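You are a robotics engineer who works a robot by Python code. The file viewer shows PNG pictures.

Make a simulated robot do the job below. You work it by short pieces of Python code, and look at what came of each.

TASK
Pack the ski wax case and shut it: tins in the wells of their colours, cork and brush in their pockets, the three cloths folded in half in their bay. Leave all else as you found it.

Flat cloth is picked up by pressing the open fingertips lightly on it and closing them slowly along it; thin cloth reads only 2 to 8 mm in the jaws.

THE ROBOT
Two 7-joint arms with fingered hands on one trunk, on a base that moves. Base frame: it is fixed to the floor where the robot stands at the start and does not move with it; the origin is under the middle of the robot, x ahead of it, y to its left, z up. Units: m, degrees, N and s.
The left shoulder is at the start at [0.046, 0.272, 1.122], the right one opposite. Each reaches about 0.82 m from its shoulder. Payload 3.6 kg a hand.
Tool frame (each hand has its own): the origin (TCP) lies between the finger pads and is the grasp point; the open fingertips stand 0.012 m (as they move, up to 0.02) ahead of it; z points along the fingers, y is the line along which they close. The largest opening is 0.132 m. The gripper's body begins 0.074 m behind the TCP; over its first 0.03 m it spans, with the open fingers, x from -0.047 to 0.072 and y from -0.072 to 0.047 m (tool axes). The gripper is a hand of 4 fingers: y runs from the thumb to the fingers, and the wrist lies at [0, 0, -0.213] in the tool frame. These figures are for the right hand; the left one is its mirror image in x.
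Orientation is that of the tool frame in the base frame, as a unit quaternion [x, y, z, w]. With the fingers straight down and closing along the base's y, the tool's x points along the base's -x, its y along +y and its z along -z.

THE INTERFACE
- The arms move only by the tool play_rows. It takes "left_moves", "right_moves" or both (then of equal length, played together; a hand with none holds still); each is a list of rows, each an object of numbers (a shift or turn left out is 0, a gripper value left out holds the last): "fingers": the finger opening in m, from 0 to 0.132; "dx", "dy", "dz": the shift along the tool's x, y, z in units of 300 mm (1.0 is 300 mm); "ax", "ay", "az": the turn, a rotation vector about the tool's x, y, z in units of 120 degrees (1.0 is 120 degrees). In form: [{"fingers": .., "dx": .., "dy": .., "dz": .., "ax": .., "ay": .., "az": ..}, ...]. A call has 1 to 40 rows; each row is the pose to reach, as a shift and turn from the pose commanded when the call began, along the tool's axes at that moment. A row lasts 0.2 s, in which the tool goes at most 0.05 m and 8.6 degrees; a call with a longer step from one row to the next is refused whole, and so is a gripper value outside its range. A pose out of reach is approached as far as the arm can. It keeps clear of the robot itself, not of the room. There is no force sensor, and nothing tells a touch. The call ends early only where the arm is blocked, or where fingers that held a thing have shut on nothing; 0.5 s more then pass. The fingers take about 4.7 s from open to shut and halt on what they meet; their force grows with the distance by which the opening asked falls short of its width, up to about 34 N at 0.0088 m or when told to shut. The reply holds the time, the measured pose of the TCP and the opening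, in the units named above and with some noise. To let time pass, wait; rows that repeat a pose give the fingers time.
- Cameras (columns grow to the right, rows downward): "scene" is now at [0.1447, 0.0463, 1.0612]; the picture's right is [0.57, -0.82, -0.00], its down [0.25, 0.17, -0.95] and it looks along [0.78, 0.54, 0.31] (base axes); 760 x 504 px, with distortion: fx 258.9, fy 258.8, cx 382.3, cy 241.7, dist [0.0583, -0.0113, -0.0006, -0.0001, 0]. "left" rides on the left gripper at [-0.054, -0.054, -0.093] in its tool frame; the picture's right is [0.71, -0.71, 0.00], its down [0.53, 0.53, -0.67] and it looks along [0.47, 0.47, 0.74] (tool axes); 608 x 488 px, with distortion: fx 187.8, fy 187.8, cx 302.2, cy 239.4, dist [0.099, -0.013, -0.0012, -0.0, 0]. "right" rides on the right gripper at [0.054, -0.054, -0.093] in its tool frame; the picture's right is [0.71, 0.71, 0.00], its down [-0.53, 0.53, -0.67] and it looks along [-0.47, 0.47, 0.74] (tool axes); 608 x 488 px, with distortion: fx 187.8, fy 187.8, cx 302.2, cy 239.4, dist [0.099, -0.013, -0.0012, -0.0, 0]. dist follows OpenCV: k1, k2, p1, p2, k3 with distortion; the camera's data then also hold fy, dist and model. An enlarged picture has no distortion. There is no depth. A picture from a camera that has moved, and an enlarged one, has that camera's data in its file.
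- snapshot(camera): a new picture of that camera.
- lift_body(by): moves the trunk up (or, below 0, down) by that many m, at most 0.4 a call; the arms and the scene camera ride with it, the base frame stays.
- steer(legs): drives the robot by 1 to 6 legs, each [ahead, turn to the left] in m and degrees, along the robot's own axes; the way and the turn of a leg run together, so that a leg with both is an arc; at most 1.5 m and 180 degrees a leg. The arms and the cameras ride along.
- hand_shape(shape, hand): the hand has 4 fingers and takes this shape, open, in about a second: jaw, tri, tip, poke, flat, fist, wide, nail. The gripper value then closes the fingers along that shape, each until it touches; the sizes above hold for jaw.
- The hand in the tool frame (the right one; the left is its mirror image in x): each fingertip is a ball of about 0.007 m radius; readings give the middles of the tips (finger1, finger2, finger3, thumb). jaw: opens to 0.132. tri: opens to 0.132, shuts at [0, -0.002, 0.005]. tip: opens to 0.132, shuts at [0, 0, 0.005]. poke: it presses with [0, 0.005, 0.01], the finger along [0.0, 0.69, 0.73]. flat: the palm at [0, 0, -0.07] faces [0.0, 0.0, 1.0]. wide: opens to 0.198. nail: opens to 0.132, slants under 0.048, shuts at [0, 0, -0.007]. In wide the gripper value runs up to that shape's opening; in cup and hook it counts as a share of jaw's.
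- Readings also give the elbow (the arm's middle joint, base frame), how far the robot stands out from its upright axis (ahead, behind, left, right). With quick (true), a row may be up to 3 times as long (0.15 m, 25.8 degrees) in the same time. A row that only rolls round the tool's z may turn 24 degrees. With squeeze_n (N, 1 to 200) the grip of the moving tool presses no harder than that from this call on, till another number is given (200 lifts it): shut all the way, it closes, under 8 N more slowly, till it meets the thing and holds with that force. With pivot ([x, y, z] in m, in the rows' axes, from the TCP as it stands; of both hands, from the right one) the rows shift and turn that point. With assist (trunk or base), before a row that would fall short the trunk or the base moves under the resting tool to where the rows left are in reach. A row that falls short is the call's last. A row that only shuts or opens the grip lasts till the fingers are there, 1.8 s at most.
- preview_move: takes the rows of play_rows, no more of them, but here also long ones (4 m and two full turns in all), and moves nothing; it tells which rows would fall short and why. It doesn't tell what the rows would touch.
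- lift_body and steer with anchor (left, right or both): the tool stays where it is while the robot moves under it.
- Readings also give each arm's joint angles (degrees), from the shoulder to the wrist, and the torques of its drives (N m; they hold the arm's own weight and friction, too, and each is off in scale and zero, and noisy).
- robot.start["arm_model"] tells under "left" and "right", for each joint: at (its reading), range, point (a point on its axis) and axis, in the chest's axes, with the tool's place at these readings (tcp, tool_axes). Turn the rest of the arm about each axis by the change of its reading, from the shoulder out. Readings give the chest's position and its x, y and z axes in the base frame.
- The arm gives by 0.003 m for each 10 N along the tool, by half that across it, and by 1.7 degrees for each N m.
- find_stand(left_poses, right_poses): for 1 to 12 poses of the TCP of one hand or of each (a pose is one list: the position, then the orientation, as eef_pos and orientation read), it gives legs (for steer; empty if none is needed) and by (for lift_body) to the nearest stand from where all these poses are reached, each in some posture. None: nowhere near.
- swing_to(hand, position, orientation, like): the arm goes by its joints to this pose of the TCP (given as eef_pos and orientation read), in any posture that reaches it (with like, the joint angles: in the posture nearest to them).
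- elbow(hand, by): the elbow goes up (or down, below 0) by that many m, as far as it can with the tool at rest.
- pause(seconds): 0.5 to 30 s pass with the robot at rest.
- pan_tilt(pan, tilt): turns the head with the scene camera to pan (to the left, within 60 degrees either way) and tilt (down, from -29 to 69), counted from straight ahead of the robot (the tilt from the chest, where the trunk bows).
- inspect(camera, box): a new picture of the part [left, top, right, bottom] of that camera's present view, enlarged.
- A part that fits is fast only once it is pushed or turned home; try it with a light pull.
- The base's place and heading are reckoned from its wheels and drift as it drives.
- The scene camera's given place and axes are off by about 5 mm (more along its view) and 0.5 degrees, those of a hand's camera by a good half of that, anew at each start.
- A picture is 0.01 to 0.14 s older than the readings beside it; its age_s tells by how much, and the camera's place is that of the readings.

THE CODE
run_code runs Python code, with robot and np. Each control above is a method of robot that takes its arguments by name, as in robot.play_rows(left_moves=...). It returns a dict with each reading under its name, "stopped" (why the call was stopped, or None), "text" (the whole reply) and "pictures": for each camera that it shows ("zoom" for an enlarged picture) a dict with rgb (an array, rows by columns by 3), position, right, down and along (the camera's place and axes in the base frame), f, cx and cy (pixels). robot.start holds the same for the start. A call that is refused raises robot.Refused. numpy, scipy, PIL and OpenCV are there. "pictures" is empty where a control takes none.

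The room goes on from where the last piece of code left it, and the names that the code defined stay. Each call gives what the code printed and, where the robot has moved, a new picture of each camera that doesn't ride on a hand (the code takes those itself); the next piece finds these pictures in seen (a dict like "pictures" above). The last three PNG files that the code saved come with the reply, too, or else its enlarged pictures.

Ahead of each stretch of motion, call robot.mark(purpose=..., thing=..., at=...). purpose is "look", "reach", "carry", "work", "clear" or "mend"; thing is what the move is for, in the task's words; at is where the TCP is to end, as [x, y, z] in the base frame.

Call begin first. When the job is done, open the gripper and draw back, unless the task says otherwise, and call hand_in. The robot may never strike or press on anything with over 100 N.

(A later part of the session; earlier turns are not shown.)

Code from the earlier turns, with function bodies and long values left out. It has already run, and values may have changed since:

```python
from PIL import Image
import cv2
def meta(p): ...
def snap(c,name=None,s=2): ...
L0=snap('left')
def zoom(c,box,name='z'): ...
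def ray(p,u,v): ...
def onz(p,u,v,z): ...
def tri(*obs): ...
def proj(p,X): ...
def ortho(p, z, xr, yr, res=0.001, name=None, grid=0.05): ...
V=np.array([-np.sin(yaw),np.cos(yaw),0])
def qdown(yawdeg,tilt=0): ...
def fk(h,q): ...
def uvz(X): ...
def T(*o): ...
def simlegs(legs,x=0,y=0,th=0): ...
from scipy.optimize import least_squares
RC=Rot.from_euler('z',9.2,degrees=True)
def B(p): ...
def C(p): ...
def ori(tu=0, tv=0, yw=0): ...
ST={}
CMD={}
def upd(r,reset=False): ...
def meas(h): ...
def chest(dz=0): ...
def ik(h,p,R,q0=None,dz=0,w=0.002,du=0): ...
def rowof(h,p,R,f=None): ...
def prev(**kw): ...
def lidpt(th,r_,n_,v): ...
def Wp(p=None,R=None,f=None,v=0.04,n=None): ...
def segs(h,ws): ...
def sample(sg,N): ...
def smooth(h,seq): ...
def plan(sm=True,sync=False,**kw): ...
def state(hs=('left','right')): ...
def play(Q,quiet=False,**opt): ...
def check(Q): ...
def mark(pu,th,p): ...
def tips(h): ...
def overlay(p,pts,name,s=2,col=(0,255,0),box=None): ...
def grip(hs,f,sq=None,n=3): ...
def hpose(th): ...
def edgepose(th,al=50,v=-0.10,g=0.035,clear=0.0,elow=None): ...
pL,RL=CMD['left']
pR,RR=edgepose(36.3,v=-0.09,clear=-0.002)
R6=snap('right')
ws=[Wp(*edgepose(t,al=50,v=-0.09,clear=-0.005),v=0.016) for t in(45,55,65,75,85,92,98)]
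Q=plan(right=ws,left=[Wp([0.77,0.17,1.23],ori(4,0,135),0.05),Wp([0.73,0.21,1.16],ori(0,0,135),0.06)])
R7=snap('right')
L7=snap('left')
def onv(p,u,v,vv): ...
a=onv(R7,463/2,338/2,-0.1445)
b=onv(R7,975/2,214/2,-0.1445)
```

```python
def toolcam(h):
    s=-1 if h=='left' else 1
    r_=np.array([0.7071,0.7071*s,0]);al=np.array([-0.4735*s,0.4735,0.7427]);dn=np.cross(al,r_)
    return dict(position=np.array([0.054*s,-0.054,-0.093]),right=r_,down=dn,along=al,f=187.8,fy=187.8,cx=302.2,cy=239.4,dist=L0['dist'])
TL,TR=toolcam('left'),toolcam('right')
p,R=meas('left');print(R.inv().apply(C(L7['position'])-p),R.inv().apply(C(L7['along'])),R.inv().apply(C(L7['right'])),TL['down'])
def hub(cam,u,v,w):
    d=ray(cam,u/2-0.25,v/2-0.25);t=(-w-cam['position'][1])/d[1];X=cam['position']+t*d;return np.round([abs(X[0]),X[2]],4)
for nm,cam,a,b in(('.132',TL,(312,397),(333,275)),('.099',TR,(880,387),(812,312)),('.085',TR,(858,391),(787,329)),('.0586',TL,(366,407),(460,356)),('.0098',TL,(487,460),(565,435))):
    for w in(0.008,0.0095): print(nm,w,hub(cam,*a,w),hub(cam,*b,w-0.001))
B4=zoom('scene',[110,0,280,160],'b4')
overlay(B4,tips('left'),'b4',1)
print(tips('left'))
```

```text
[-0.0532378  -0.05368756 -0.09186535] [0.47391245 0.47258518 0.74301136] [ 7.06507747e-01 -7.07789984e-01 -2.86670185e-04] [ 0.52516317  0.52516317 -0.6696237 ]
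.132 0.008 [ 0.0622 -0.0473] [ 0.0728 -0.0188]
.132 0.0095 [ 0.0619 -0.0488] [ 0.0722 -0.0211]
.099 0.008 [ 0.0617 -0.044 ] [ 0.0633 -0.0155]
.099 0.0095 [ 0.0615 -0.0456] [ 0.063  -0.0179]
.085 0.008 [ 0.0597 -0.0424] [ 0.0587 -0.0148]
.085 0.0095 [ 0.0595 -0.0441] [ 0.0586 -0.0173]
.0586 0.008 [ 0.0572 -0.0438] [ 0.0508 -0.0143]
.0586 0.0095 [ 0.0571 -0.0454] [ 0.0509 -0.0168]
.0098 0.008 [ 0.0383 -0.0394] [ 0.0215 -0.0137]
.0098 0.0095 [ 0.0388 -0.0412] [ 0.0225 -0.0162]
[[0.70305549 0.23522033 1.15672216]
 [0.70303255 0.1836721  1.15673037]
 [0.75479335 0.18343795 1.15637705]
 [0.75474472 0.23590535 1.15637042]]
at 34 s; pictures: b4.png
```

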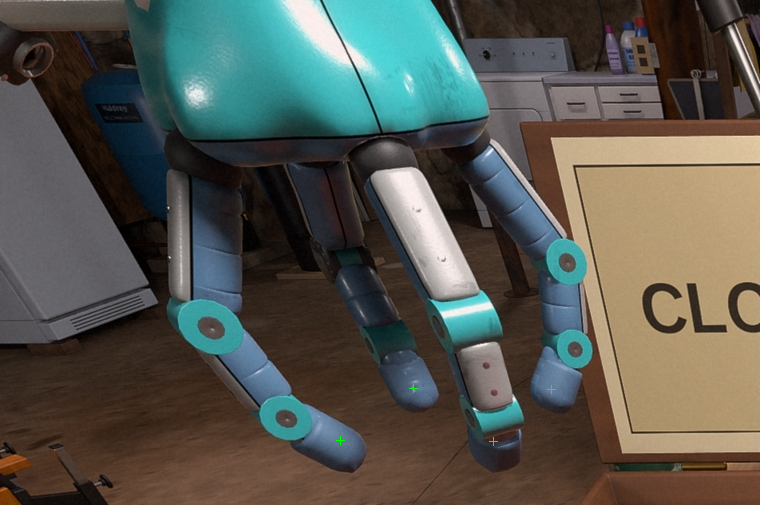

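```python
p,R=CMD['right']
Q=plan(right=[Wp(p+[-0.006,0,0.028],v=0.012),Wp(p+[-0.06,-0.01,0.06],ori(45,0,45),v=0.03),Wp([0.88,-0.12,1.20],ori(25,0,45),0.075),Wp([0.84,-0.13,1.13],ori(8,0,45),0.075)])
if check(Q):
    mark('clear','lid of the ski wax case',[0.84,-0.13,1.13]);play(Q)
R8=snap('right');B3=zoom('right',[210,20,420,290],'b3');B2=zoom('scene',[225,30,505,240],'b2')
```

```text
preview(12): every row is in reach
right at [ 0.8381 -0.1292  1.1321] err mm [-1.9  0.8  2.1] deg 0.2 open 0.0746 q [92.3, 34.6, -99.3, 68.4, -79.5, 64.6, 95.4]
at 37 s; pictures: scene, right.png, b3.png, b2.png
```

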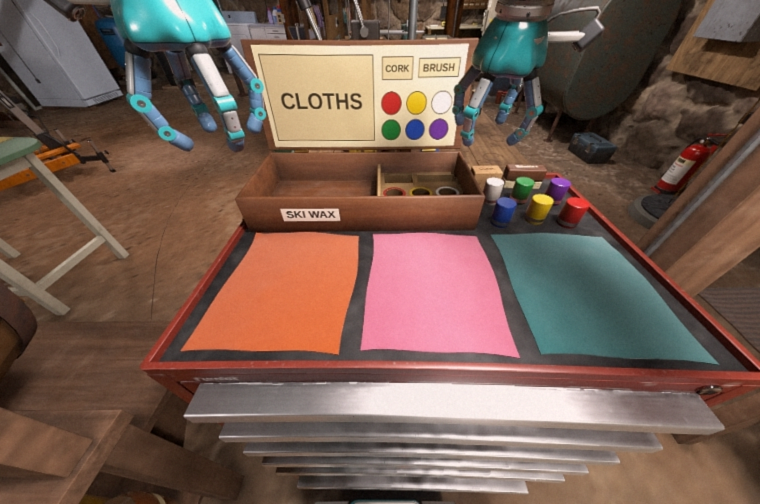

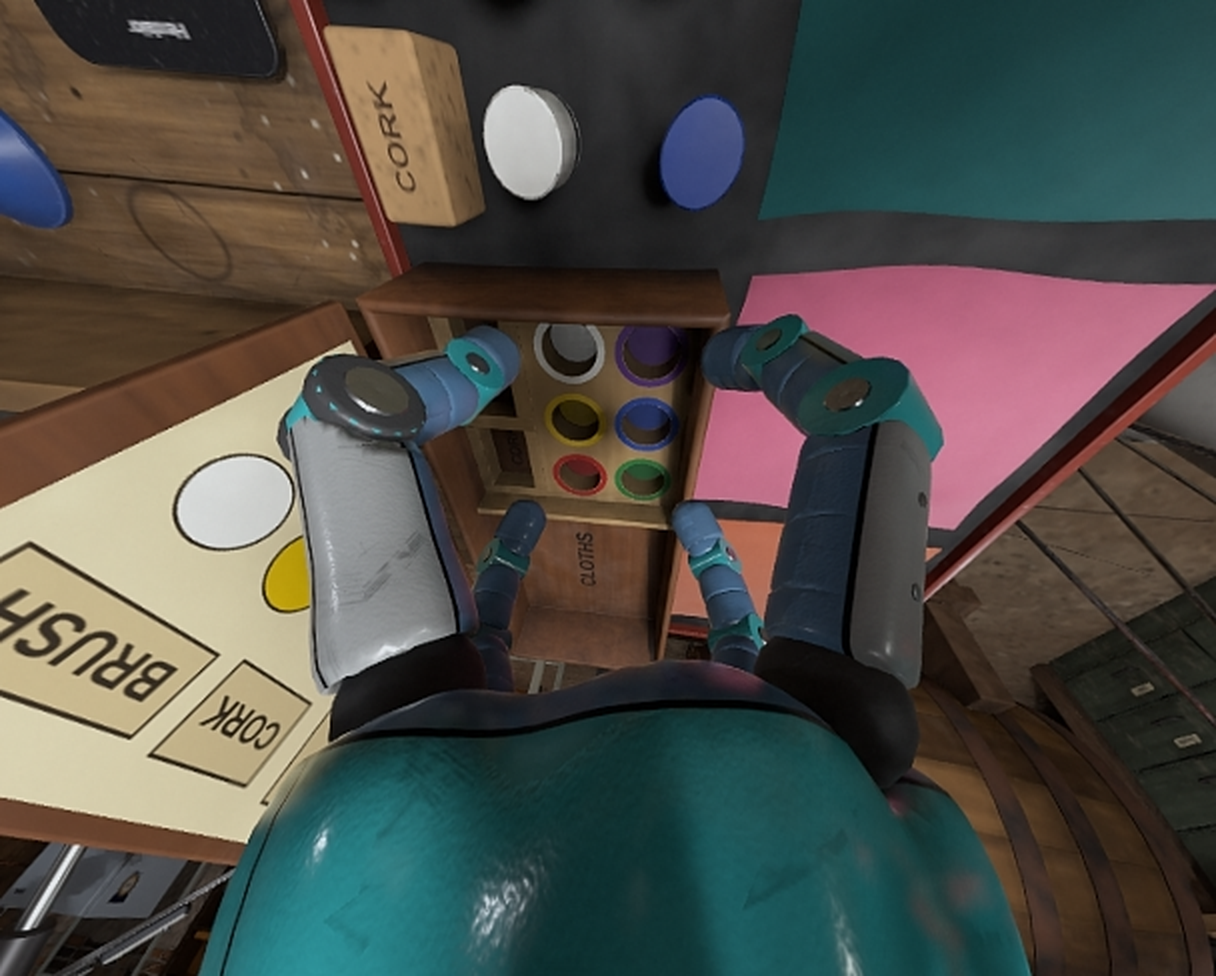

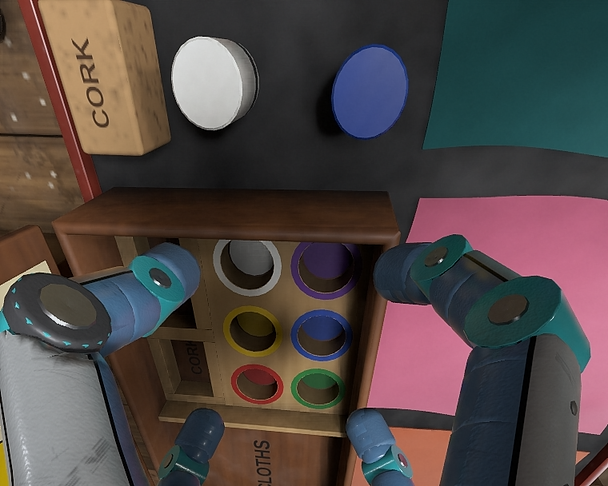

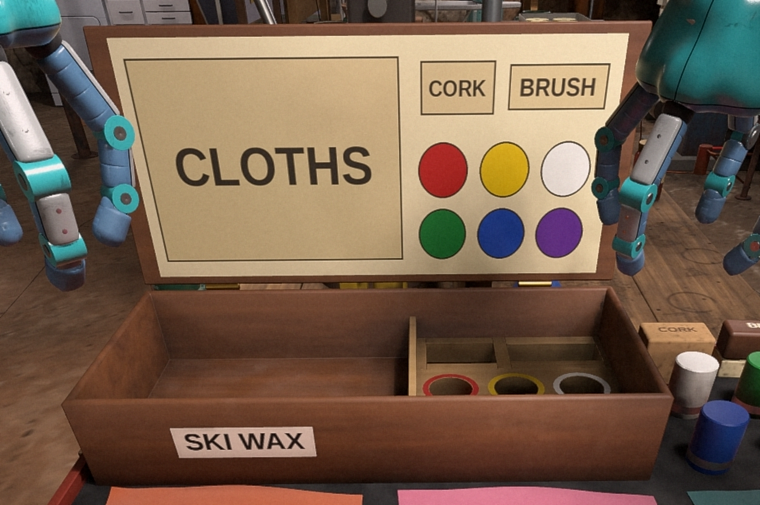

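```python
def orthoC(p,z,ur,vr,res=0.0003,name=None,grid=0.02,pts=()):
    us=np.arange(ur[1],ur[0],-res); vs=np.arange(vr[1],vr[0],-res)
    XX,YY=np.meshgrid(us,vs,indexing='ij'); P=B(np.stack([XX.ravel(),YY.ravel(),np.full(XX.size,z)],-1))
    uv=proj(p,P).reshape(len(us),len(vs),2).astype(np.float32)
    im=cv2.remap(p['rgb'],uv[...,0],uv[...,1],cv2.INTER_CUBIC);g=im.copy()
    if grid:
        for x in np.arange(np.ceil(ur[0]/grid)*grid,ur[1]-1e-6,grid):
            r_=int(round((ur[1]-x)/res)); g[r_:r_+1,::5]=255; cv2.putText(g,'%.2f'%x,(0,r_),0,0.4,(255,255,0),1)
        for y in np.arange(np.ceil(vr[0]/grid)*grid,vr[1]-1e-6,grid):
            c_=int(round((vr[1]-y)/res)); g[::5,c_:c_+1]=255; cv2.putText(g,'%.2f'%y,(c_,12),0,0.4,(255,255,0),1)
    for q in pts:
        c=(int(round((vr[1]-q[1])/res)),int(round((ur[1]-q[0])/res)));cv2.drawMarker(g,c,(0,255,0),cv2.MARKER_CROSS,8,1)
        if len(q)>2: cv2.circle(g,c,int(round(q[2]/res)),(0,255,0),1)
    if name: Image.fromarray(g).save(name+'.png')
    return g
B6=zoom('right',[225,130,375,275],'b6')
a=orthoC(B6,0.991,(0.78,0.99),(-0.16,0.05),0.0003);b=orthoC(R7,0.991,(0.78,0.99),(-0.16,0.05),0.0003)
Image.fromarray(np.hstack([a,b])).save('o1.png')
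a=orthoC(R6,0.991,(0.78,0.99),(-0.16,0.05),0.0003);b=orthoC(B6,1.034,(0.78,0.99),(-0.16,0.05),0.0003)
Image.fromarray(np.hstack([a,b])).save('o2.png')
```

```text
at 37 s; pictures: b6.png, o1.png, o2.png
```

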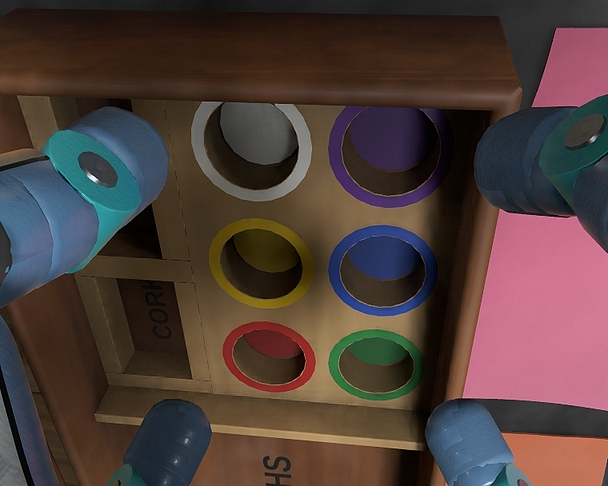

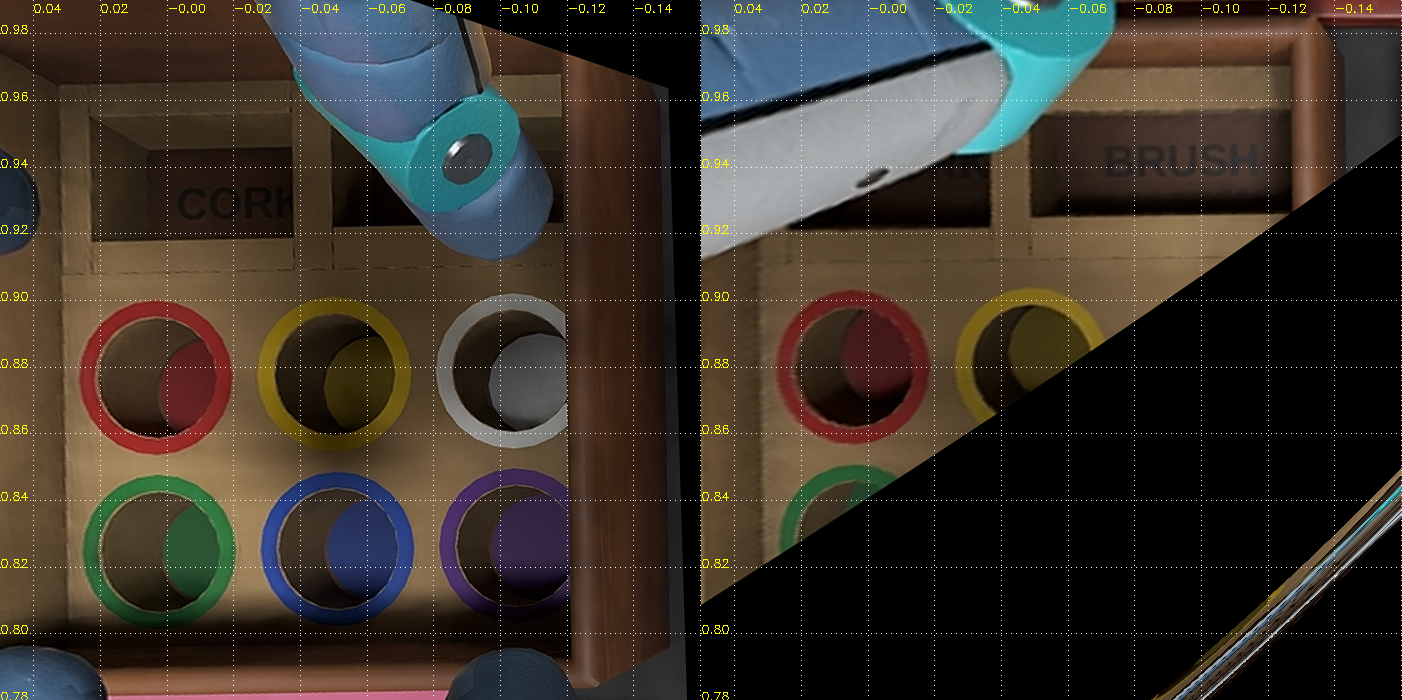

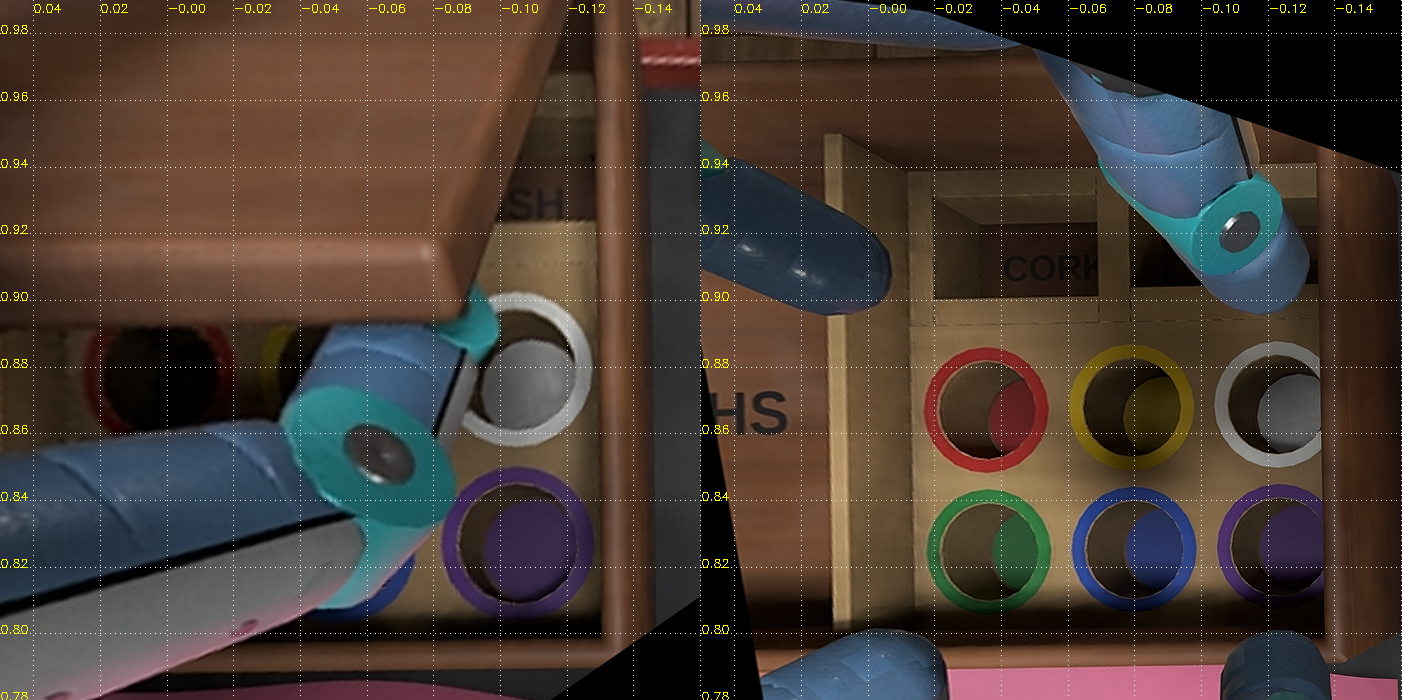

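```python
for q4 in(2,10,15,20,25,30,40,50):
    p,R,pts,_=fk('right',[90,20,-100,q4,-80,60,90]);print(q4,round(np.linalg.norm(pts[5]-pts[1]),4),end='; ')
print()
tg=dict(red=(0.877,0.003,1.02),green=(0.8243,0.002,1.03),white=(0.879,-0.104,1.02),purple=(0.8265,-0.1045,1.03),corkP=(0.9365,-0.008,1.015),brushP=(0.938,-0.09,1.015),brush=(0.95,-0.285,0.995),ptin=(0.886,-0.325,1.0),teal=(0.667,-0.2,0.965),bay=(0.88,0.07,1.0))
def mintilt(h,p,dz,du,yw=45):
    cp,_=chest(dz);sh=cp+[du+0.035,0.272 if h=='left' else -0.272,0.03];d=np.array(p)-sh;d=d[:2]/np.linalg.norm(d[:2]);q=[90,25,-100,50,-80,60,95]
    for t in range(-10,45,2):
        q2,e,ea=ik(h,p,ori(t*d[0],t*d[1],yw),q,dz,du=du)
        if e<0.3 and q2[3]>=24: return t
for dz,du in((0,0),(-0.1,0),(-0.1,0.022),(-0.16,0.022)):
    print(dz,du,{k:mintilt('left' if k=='teal' else 'right',p,dz,du,135 if k=='teal' else 45) for k,p in tg.items()})
for dz in(-0.1,):
    print(robot.find_stand(right_poses=[[*B(tg['corkP']),*(RC*ori(15,5,45)).as_quat()],[*B(tg['red']),*(RC*ori(5,2,45)).as_quat()]])['text'])
```

```text
2 0.6009; 10 0.6028; 15 0.6025; 20 0.601; 25 0.5984; 30 0.5947; 40 0.5838; 50 0.5685; 
0 0 {'red': 18, 'green': 4, 'white': 8, 'purple': -6, 'corkP': 38, 'brushP': 28, 'brush': 28, 'ptin': 8, 'teal': 24, 'bay': 32}
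-0.1 0 {'red': 12, 'green': -2, 'white': 2, 'purple': -10, 'corkP': 26, 'brushP': 20, 'brush': 18, 'ptin': 0, 'teal': 12, 'bay': 22}
-0.1 0.022 {'red': 6, 'green': -8, 'white': -4, 'purple': -10, 'corkP': 20, 'brushP': 14, 'brush': 12, 'ptin': -4, 'teal': 10, 'bay': 16}
-0.16 0.022 {'red': 4, 'green': -8, 'white': -4, 'purple': -10, 'corkP': 18, 'brushP': 12, 'brush': 10, 'ptin': -6, 'teal': 6, 'bay': 14}
legs: [[-0.075, 0.0], [0.0, 60.0]]
by: 0.0
at 37 s; pictures: scene
```

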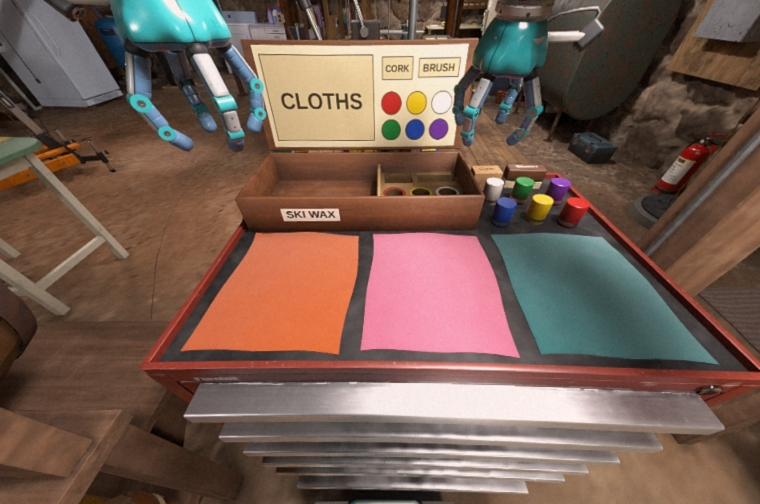

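```python
CL=zoom('scene',[170,215,740,385],'cl')
mark('reach','tins',CMD['right'][0])
r=robot.lift_body(by=-0.12,anchor='both');upd(r);print(r['stopped']);state()
r=robot.steer(legs=[[0.02,0]]);upd(r);print(r['stopped'],r['robot x, y, heading'],r['chest position'],[l for l in r['text'].split('\n') if l.split(':')[0] not in ST]);state()
upd(r,True)
R9=snap('right');B2=zoom('scene',[380,30,640,200],'b2')
```

```text
None
left at [0.7297 0.2092 1.1633] err mm [-0.3 -0.8  3.3] deg 0.1 open 0.0586 q [106.8, 54.7, -93.9, 95.3, -67.4, 80.3, 102.5]
right at [ 0.8391 -0.1298  1.1332] err mm [-0.9  0.2  3.2] deg 0.2 open 0.0746 q [103.2, 39.2, -96.3, 69.2, -72.3, 75.0, 92.7]
None [0.2708, 0.0692, 9.2] [0.272, 0.0674, 1.2694] []
left at [0.7491 0.2092 1.1623] err mm [19.1 -0.8  2.3] deg 0.3 open 0.0586 q [106.7, 54.7, -94.0, 95.4, -67.5, 80.2, 102.6]
right at [ 0.8584 -0.1297  1.1327] err mm [18.4  0.3  2.7] deg 0.1 open 0.0746 q [103.2, 39.2, -96.4, 69.3, -72.4, 75.0, 92.7]
at 41 s; pictures: scene, cl.png, right.png, b2.png
```

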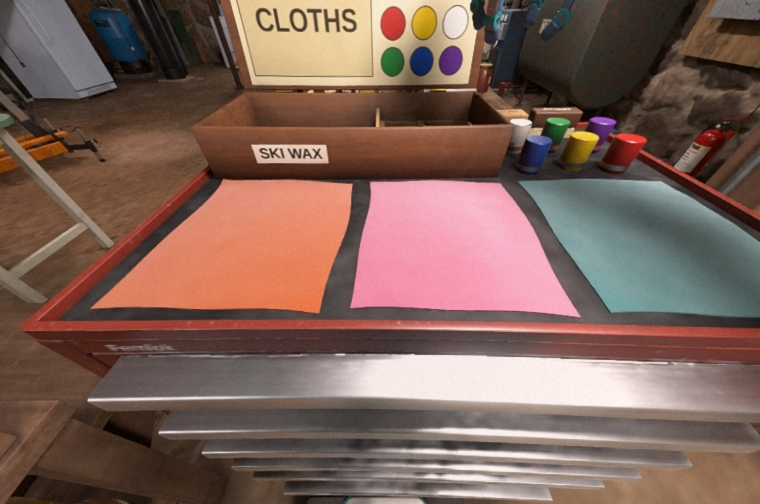

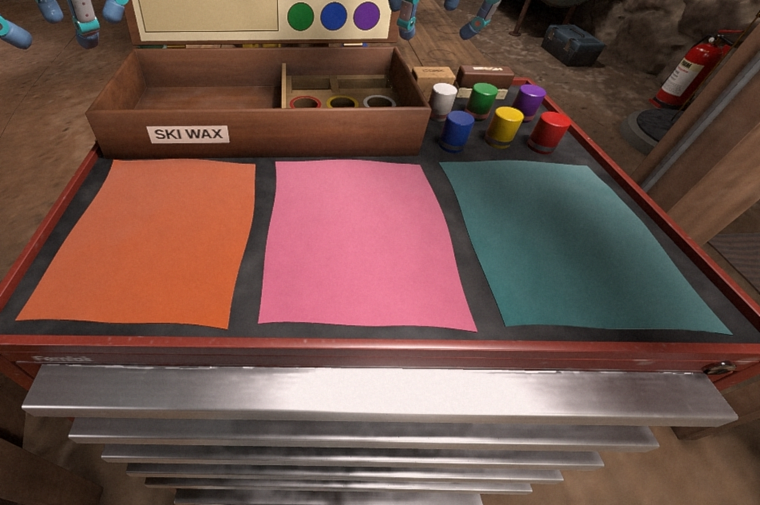

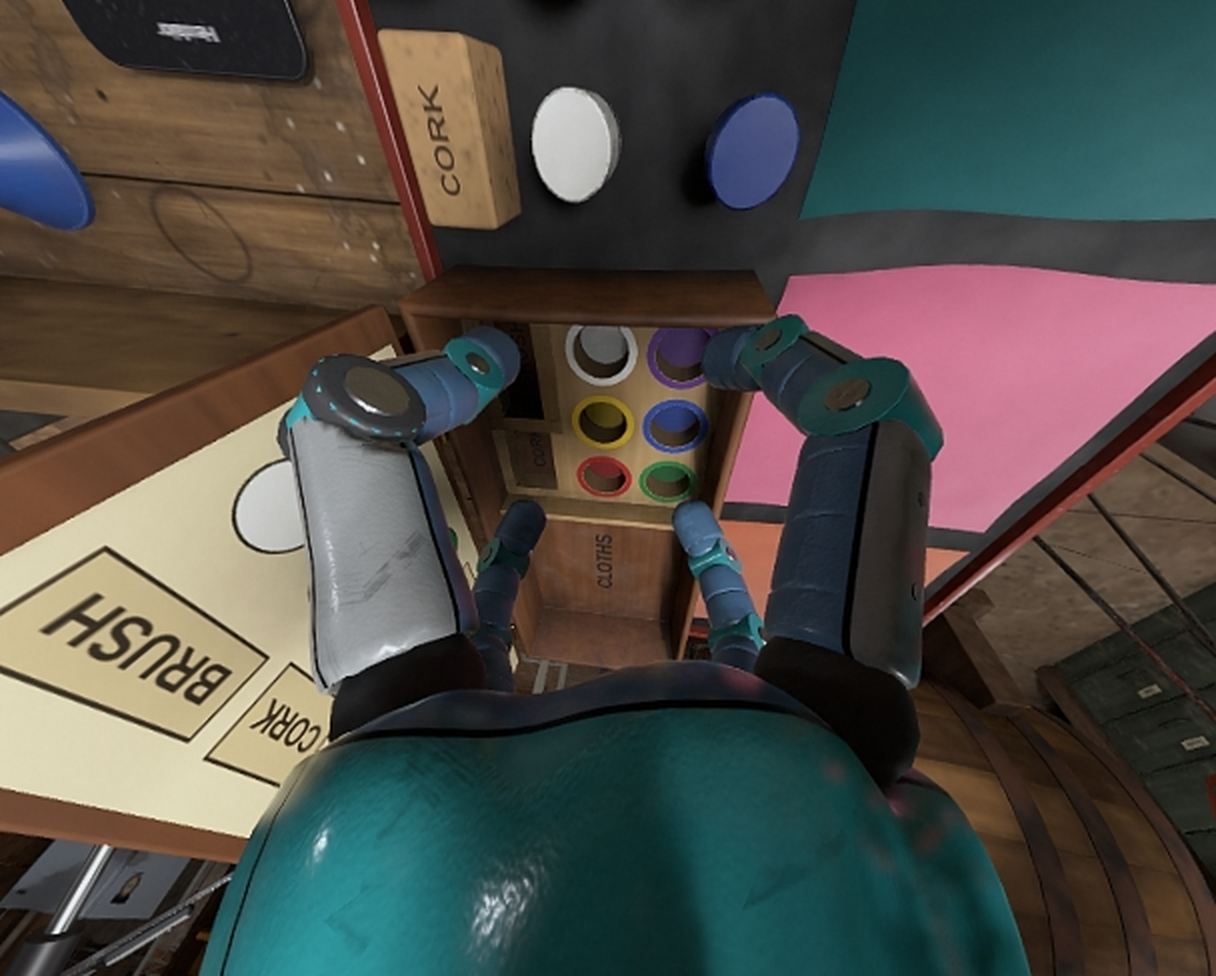

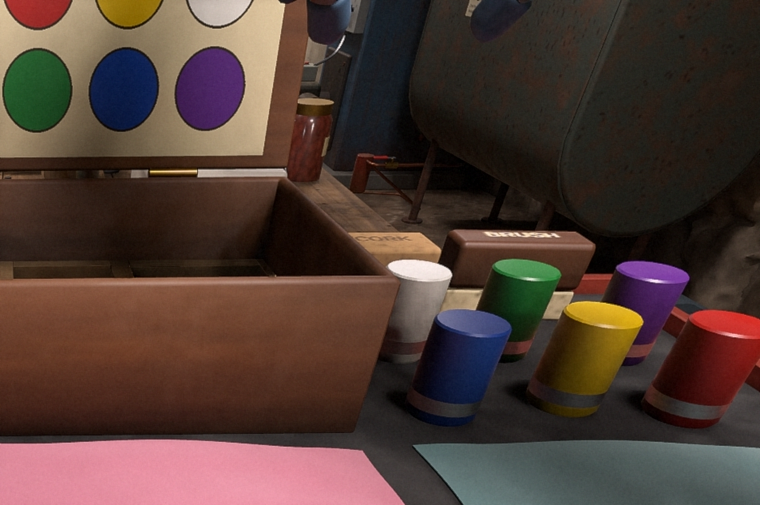

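```python
TIN=dict(blue=(0.8129,-0.1965),yellow=(0.8237,-0.2643),green=(0.889,-0.2587),white=(0.8878,-0.2002),purple=(0.8856,-0.325),red=(0.8126,-0.3177))
WELL=dict(red=(0.8767,0.0030),yellow=(0.8778,-0.0503),white=(0.8790,-0.1040),green=(0.8243,0.0020),blue=(0.8255,-0.0512),purple=(0.8265,-0.1045))
def fitcircle(p,z,c,r,dr=0.003,angs=None,it=2):
    c=np.array(c[:2],float);angs=np.radians(np.arange(0,360,5) if angs is None else angs)
    img=cv2.GaussianBlur(p['rgb'].astype(np.float32),(0,0),0.8)
    for k in range(it):
        rs=np.linspace(r-dr,r+dr,61);P=c+rs[None,:,None]*np.stack([np.cos(angs),np.sin(angs)],-1)[:,None,:]
        uv=proj(p,B(np.c_[P.reshape(-1,2),np.full(P.size//2,z)])).reshape(len(angs),-1,2).astype(np.float32)
        s=cv2.remap(img,uv[...,0],uv[...,1],cv2.INTER_LINEAR,borderMode=cv2.BORDER_REPLICATE)
        g=np.linalg.norm(s[:,4:]-s[:,:-4],axis=-1);j=g.argmax(1)+2;E=P[np.arange(len(angs)),j];ok=g.max(1)>4
        f=least_squares(lambda x:(np.linalg.norm(E[ok]-x[:2],axis=1)-x[2])*1000,[*c,r],loss='cauchy',f_scale=0.2)
        c,r=f.x[:2],f.x[2];dr=max(dr*0.5,0.001)
    return np.round([*c,r],4),round(float(np.mean(abs(f.fun)<0.4)),2)
def zoomat(cam,X,half,name='zz',p=None):
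    p=p or robot.snapshot(camera=cam)['pictures'][cam];u,v=proj(p,B(X))[0];H,Wd=p['rgb'].shape[:2]
    return zoom(cam,[int(max(u-half*1.25,0)),int(max(v-half,0)),int(min(u+half*1.25,Wd)),int(min(v+half,H))],name)
RT=ori(2,0,45);t=np.array([*TIN['yellow'],1.05])
Q=plan(right=[Wp(t+[0.005,0.02,0.05],RT,0.055),Wp(t,RT,0.052,v=0.025)])
if check(Q):
    mark('reach','yellow tin',t);play(Q)
R10=snap('right');D1=zoomat('right',[*TIN['yellow'],1.007],70,'d1')
c=fitcircle(D1,1.007,TIN['yellow'],0.0165);print(c)
orthoC(D1,1.007,(t[0]-0.04,t[0]+0.04),(t[1]-0.04,t[1]+0.04),0.00015,'o1',0.01,[c[0]])
```

```text
preview(8): every row is in reach
right at [ 0.8249 -0.2639  1.0491] err mm [ 1.2  0.4 -0.9] deg 0.3 open 0.052 q [92.4, 55.5, -99.0, 79.8, -74.5, 70.2, 83.8]
(array([ 0.8232, -0.2606,  0.0168]), 0.93)
at 43 s; pictures: scene, right.png, d1.png, o1.png
```

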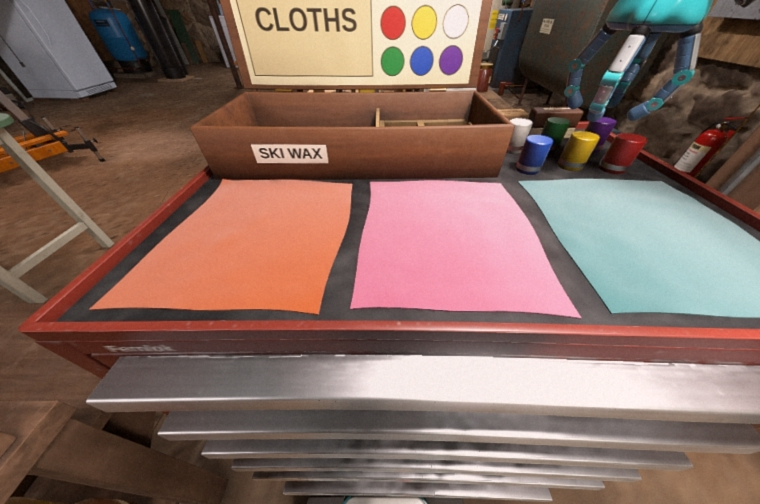

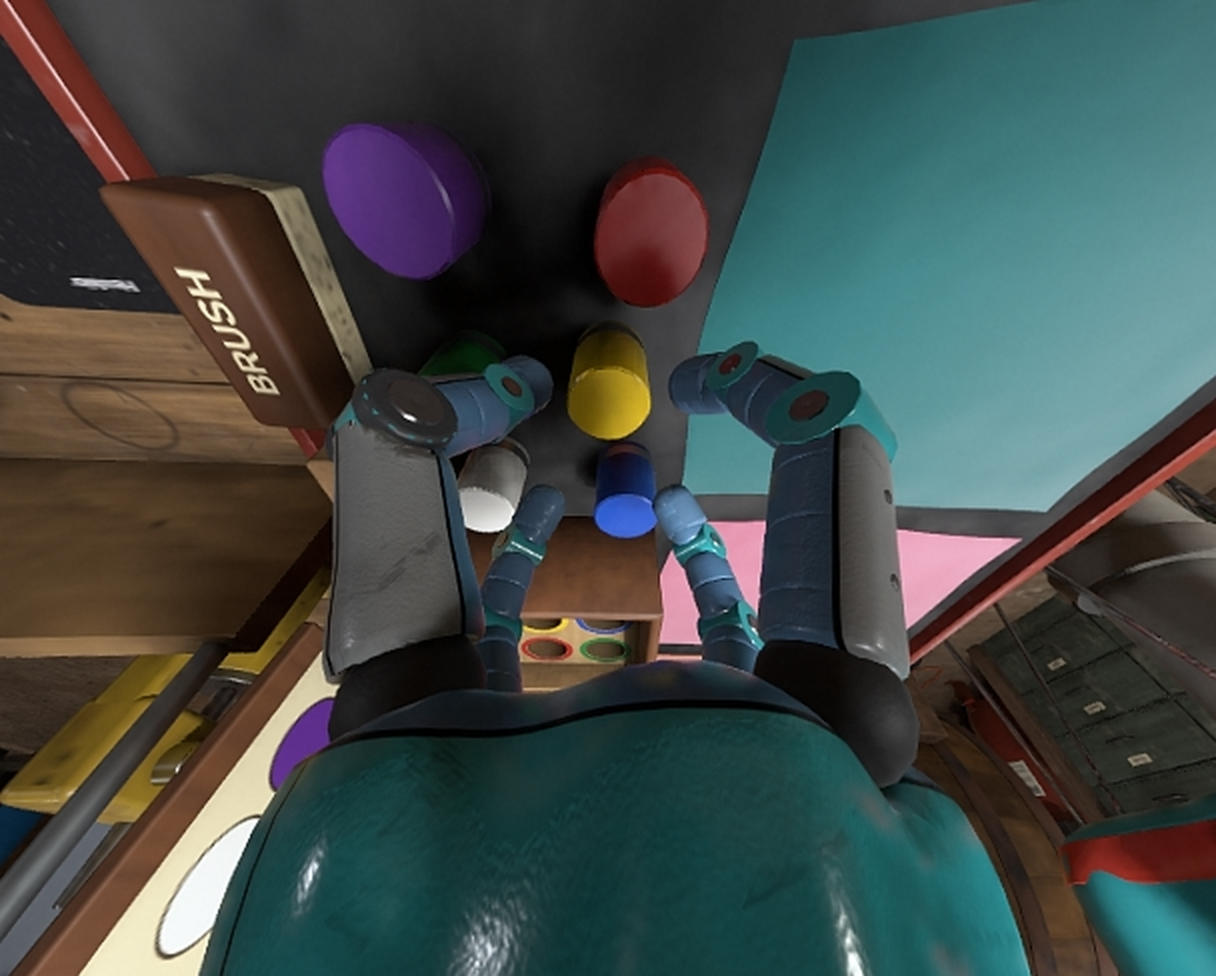

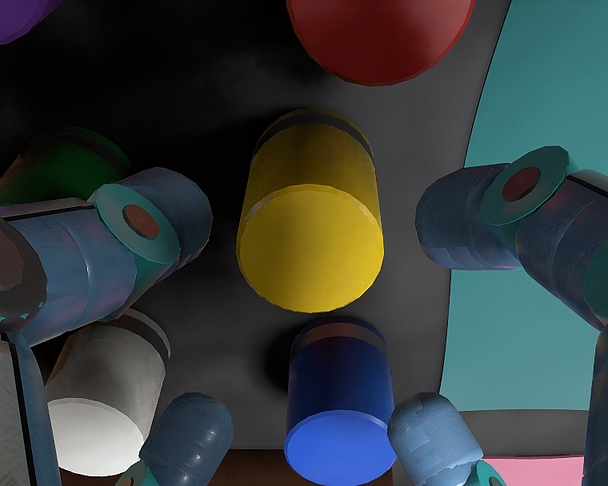

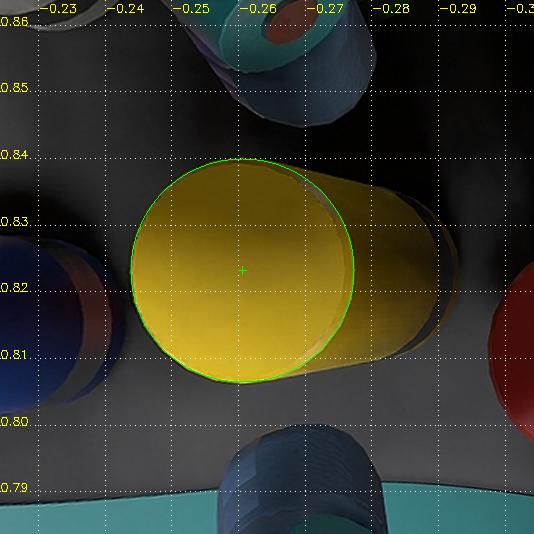

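```python
D2=zoom('right',[240,290,340,345],'d2')
for z in(1.004,1.007,1.010):
    print(z,'blue',fitcircle(D1,z,(0.8129,-0.193+(1.007-z)*1.1),0.0165,angs=np.arange(0,180,4)),fitcircle(R9,z,TIN['blue'],0.0165),fitcircle(R8,z,TIN['blue'],0.0165))
for z in(0.988,0.991,0.994):
    for k in('red','green'):
        print(z,k,fitcircle(D2,z,np.array(WELL[k])+[0,(0.991-z)*2.2],0.023,0.0025),fitcircle(B6,z,np.array(WELL[k])+[0,(0.991-z)*0.9],0.023,0.002),fitcircle(R9,z,np.array(WELL[k])+[0,(0.991-z)*0.9],0.023,0.002))
for z in(0.988,0.991,0.994):
    for k in('purple','white'):
        print(z,k,fitcircle(R6,z,np.array(WELL[k])+[0,(0.991-z)*0.3],0.023,0.002),fitcircle(B6,z,np.array(WELL[k])+[0,(0.991-z)*0.45],0.023,0.002,angs=np.arange(-30,210,4)))
orthoC(D2,0.991,(0.79,0.92),(-0.08,0.05),0.0002,'o1',0.01,[(*WELL['red'],0.023),(*WELL['green'],0.023)])
overlay(D1,tips('right'),'d1')
```

```text
1.004 blue (array([ 0.8134, -0.1908,  0.0172]), 0.97) (array([ 0.8131, -0.194 ,  0.0163]), 0.86) (array([ 0.8137, -0.1935,  0.0164]), 0.85)
1.007 blue (array([ 0.8135, -0.194 ,  0.0168]), 0.95) (array([ 0.8136, -0.1942,  0.016 ]), 0.88) (array([ 0.8138, -0.1937,  0.0162]), 0.89)
1.01 blue (array([ 0.8137, -0.1974,  0.0164]), 0.97) (array([ 0.8139, -0.1944,  0.0158]), 0.89) (array([ 0.814 , -0.1938,  0.0159]), 0.86)
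0.988 red (array([0.8763, 0.0107, 0.0226]), 0.38) (array([0.8775, 0.0061, 0.0233]), 0.97) (array([0.8793, 0.0049, 0.0248]), 0.64)
0.988 green (array([0.8254, 0.0095, 0.0226]), 0.4) (array([0.8246, 0.0051, 0.0232]), 0.96) (array([0.8245, 0.0044, 0.0235]), 0.55)
0.991 red (array([0.879 , 0.0035, 0.023 ]), 0.46) (array([0.8768, 0.0034, 0.0229]), 0.99) (array([0.8771, 0.0018, 0.0227]), 0.58)
0.991 green (array([0.8254, 0.0025, 0.0221]), 0.35) (array([0.8245, 0.0024, 0.0229]), 0.96) (array([0.826 , 0.0015, 0.0222]), 0.75)
0.994 red (array([ 0.878 , -0.0037,  0.0224]), 0.42) (array([8.762e-01, 6.000e-04, 2.260e-02]), 0.97) (array([ 8.77e-01, -4.00e-04,  2.28e-02]), 0.71)
0.994 green (array([ 0.8246, -0.0039,  0.0218]), 0.37) (array([ 8.246e-01, -3.000e-04,  2.260e-02]), 0.96) (array([ 8.244e-01, -4.000e-04,  2.360e-02]), 0.5)
0.988 purple (array([ 0.8274, -0.1043,  0.0233]), 0.94) (array([ 0.8265, -0.1035,  0.0234]), 1.0)
0.988 white (array([ 0.8804, -0.1036,  0.0233]), 0.8) (array([ 0.8796, -0.1026,  0.0235]), 1.0)
0.991 purple (array([ 0.8271, -0.1052,  0.0229]), 0.94) (array([ 0.8264, -0.1048,  0.0231]), 1.0)
0.991 white (array([ 0.8792, -0.1045,  0.023 ]), 0.87) (array([ 0.8789, -0.1039,  0.0232]), 1.0)
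0.994 purple (array([ 0.8266, -0.1061,  0.0227]), 0.86) (array([ 0.8264, -0.1061,  0.0228]), 1.0)
0.994 white (array([ 0.8782, -0.1054,  0.0226]), 0.87) (array([ 0.8782, -0.1052,  0.0228]), 1.0)
at 43 s; pictures: d2.png, o1.png, d1.png
```

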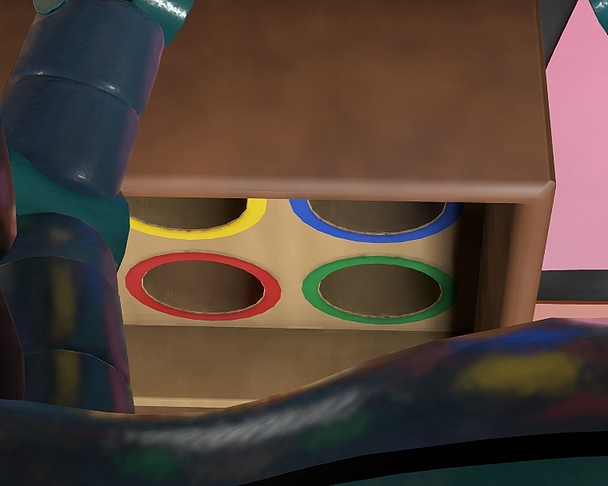

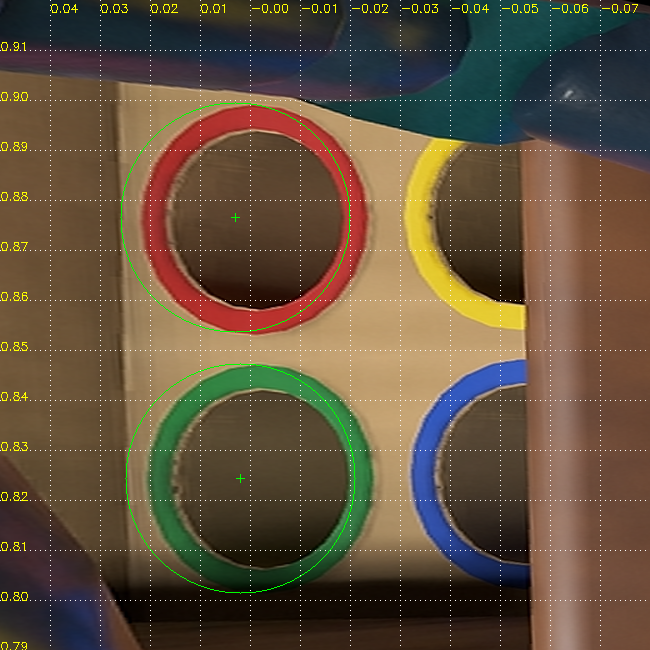

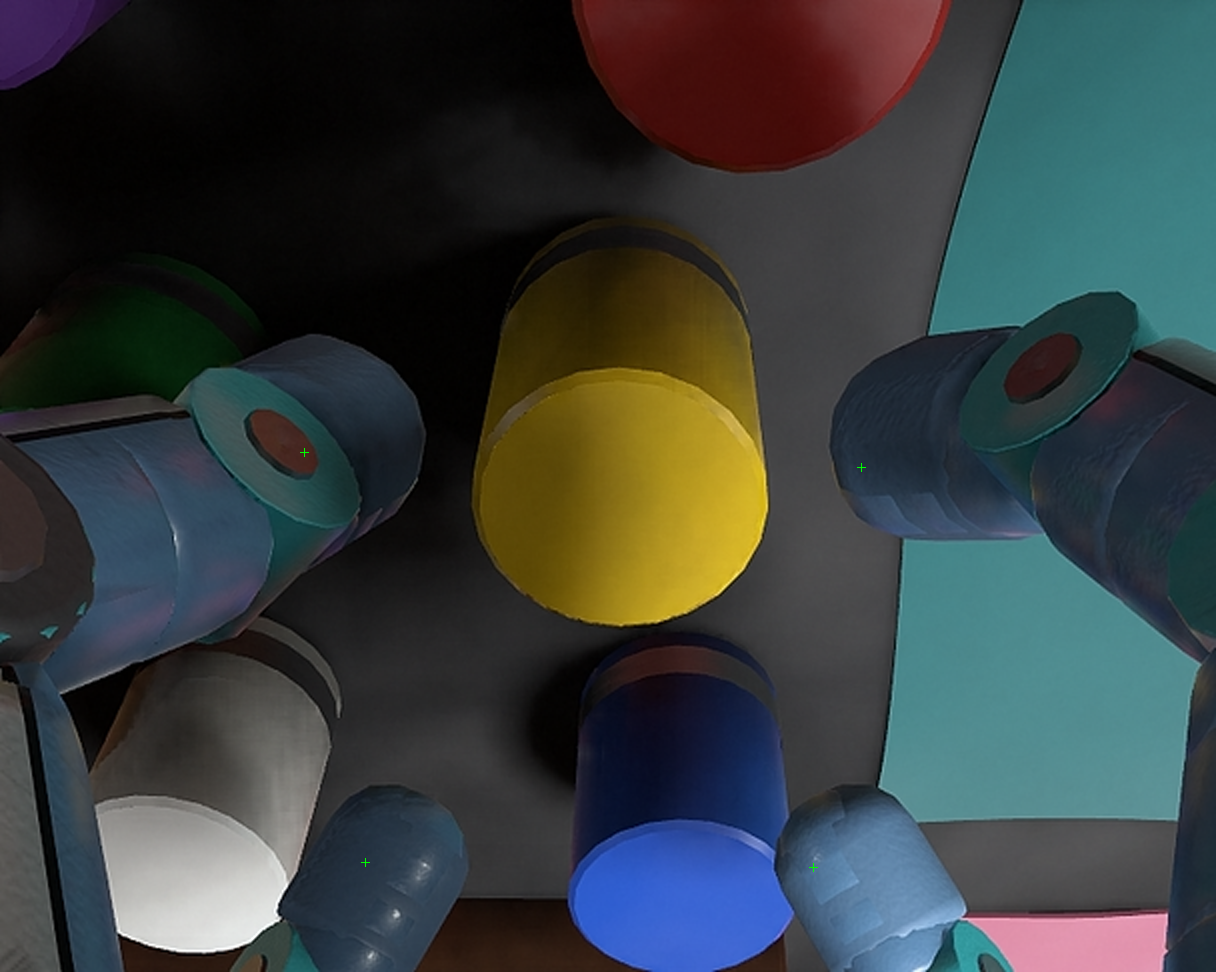

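```python
COFF={'right':np.array([-0.0037,0.0015,0]),'left':np.zeros(3)}
def fix(p,h='right'):
    q=dict(p);o=COFF[h];q['position']=p['position']+o[0]*p['right']+o[1]*p['down']+o[2]*p['along'];return q
c=fitcircle(fix(D1),1.008,(0.827,-0.2595),0.0168);print(c)
def off(h): return meas(h)[0]-CMD[h][0]
g=np.array([c[0][0],c[0][1],1.003])-off('right')
mark('reach','yellow tin',g)
play(plan(right=[Wp(g,RT,0.046,v=0.016)]))
D3=zoom('right',[215,130,395,290],'d3')
grip('right',0,10,n=1)
D4=zoom('right',[215,130,395,290],'d4')
```

```text
(array([ 0.8269, -0.2595,  0.0168]), 0.92)
right at [ 0.8267 -0.2601  1.003 ] err mm [ 1.1 -0.2 -0.9] deg 0.3 open 0.0467 q [88.2, 52.5, -99.9, 77.8, -76.8, 66.0, 84.3]
right opening 0.0298 [[0.0217, 0.0, 0.0044], [0.0002, 0.0221, 0.0046], [-0.0195, -0.0008, 0.0049], [0.0003, -0.0204, 0.0051]] None
at 45 s; pictures: scene, d3.png, d4.png
```

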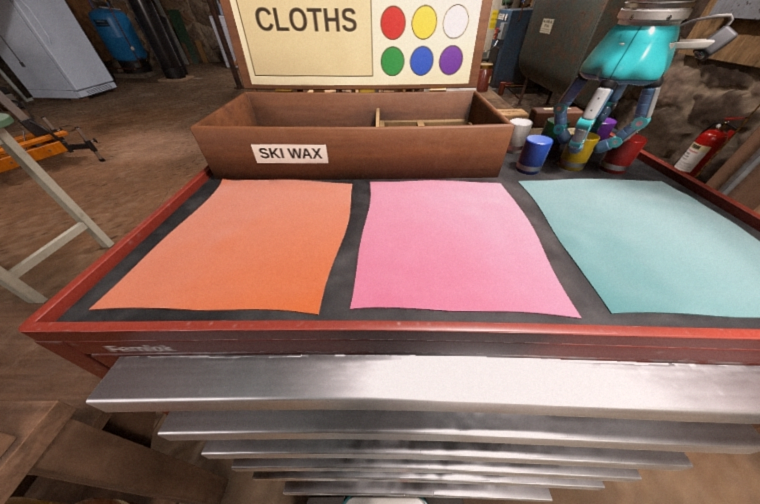

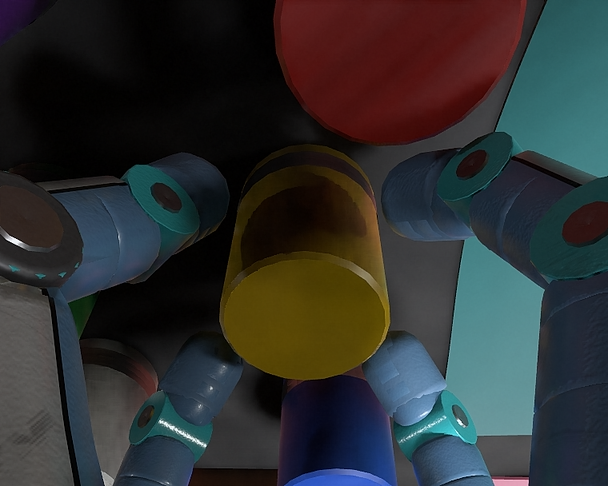

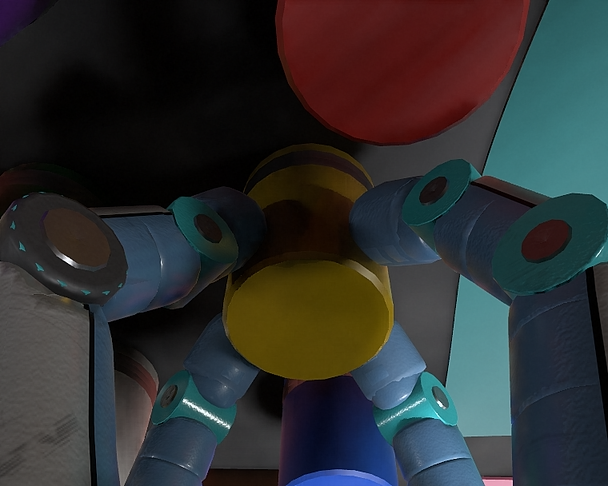

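```python
for k in WELL: print(k,fitcircle(fix(B6),0.991,np.array(WELL[k])+[0.0037,0.002],0.023,0.002,angs=np.arange(-30,210,4) if k in('white','purple') else None))
WC={k:fitcircle(fix(B6),0.991,np.array(WELL[k])+[0.0037,0.002],0.023,0.002,angs=np.arange(-30,210,4) if k in('white','purple') else None)[0][:2] for k in WELL}
print('tin',fitcircle(fix(D4),1.008,(0.827,-0.2595),0.0168))
def carry(k,R,zs=1.05,th=None):
    p=CMD['right'][0];w=np.array([*WC[k],zs])-off('right')*[1,1,0]
    Q=plan(right=[Wp([p[0],p[1],1.05],R,v=0.022),Wp([p[0]*0.8+w[0]*0.2,min(p[1]+0.03,-0.185),1.095],v=0.035),Wp([w[0],w[1]-0.012,1.095]),Wp([w[0],w[1],1.075],v=0.025),Wp(w,v=0.018)])
    if check(Q):
        mark('carry',k+' tin',w);play(Q)
carry('yellow',RT)
D5=zoom('right',[215,110,395,290],'d5');D6=zoom('scene',[370,30,520,150],'d6')
```

```text
red (array([0.8807, 0.0058, 0.0231]), 0.99)
yellow (array([ 0.8818, -0.048 ,  0.0232]), 0.98)
white (array([ 0.8827, -0.1021,  0.0233]), 1.0)
green (array([0.8281, 0.0048, 0.0231]), 0.98)
blue (array([ 0.8291, -0.049 ,  0.0231]), 1.0)
purple (array([ 0.83  , -0.103 ,  0.0232]), 1.0)
tin (array([ 0.8265, -0.2592,  0.0169]), 0.74)
preview(13): every row is in reach
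right at [ 0.8819 -0.0479  1.0491] err mm [ 1.4  0.1 -0.9] deg 0.2 open 0.0294 q [95.4, 13.4, -95.7, 34.0, -69.5, 78.9, 81.9]
at 48 s; pictures: scene, d5.png, d6.png
```

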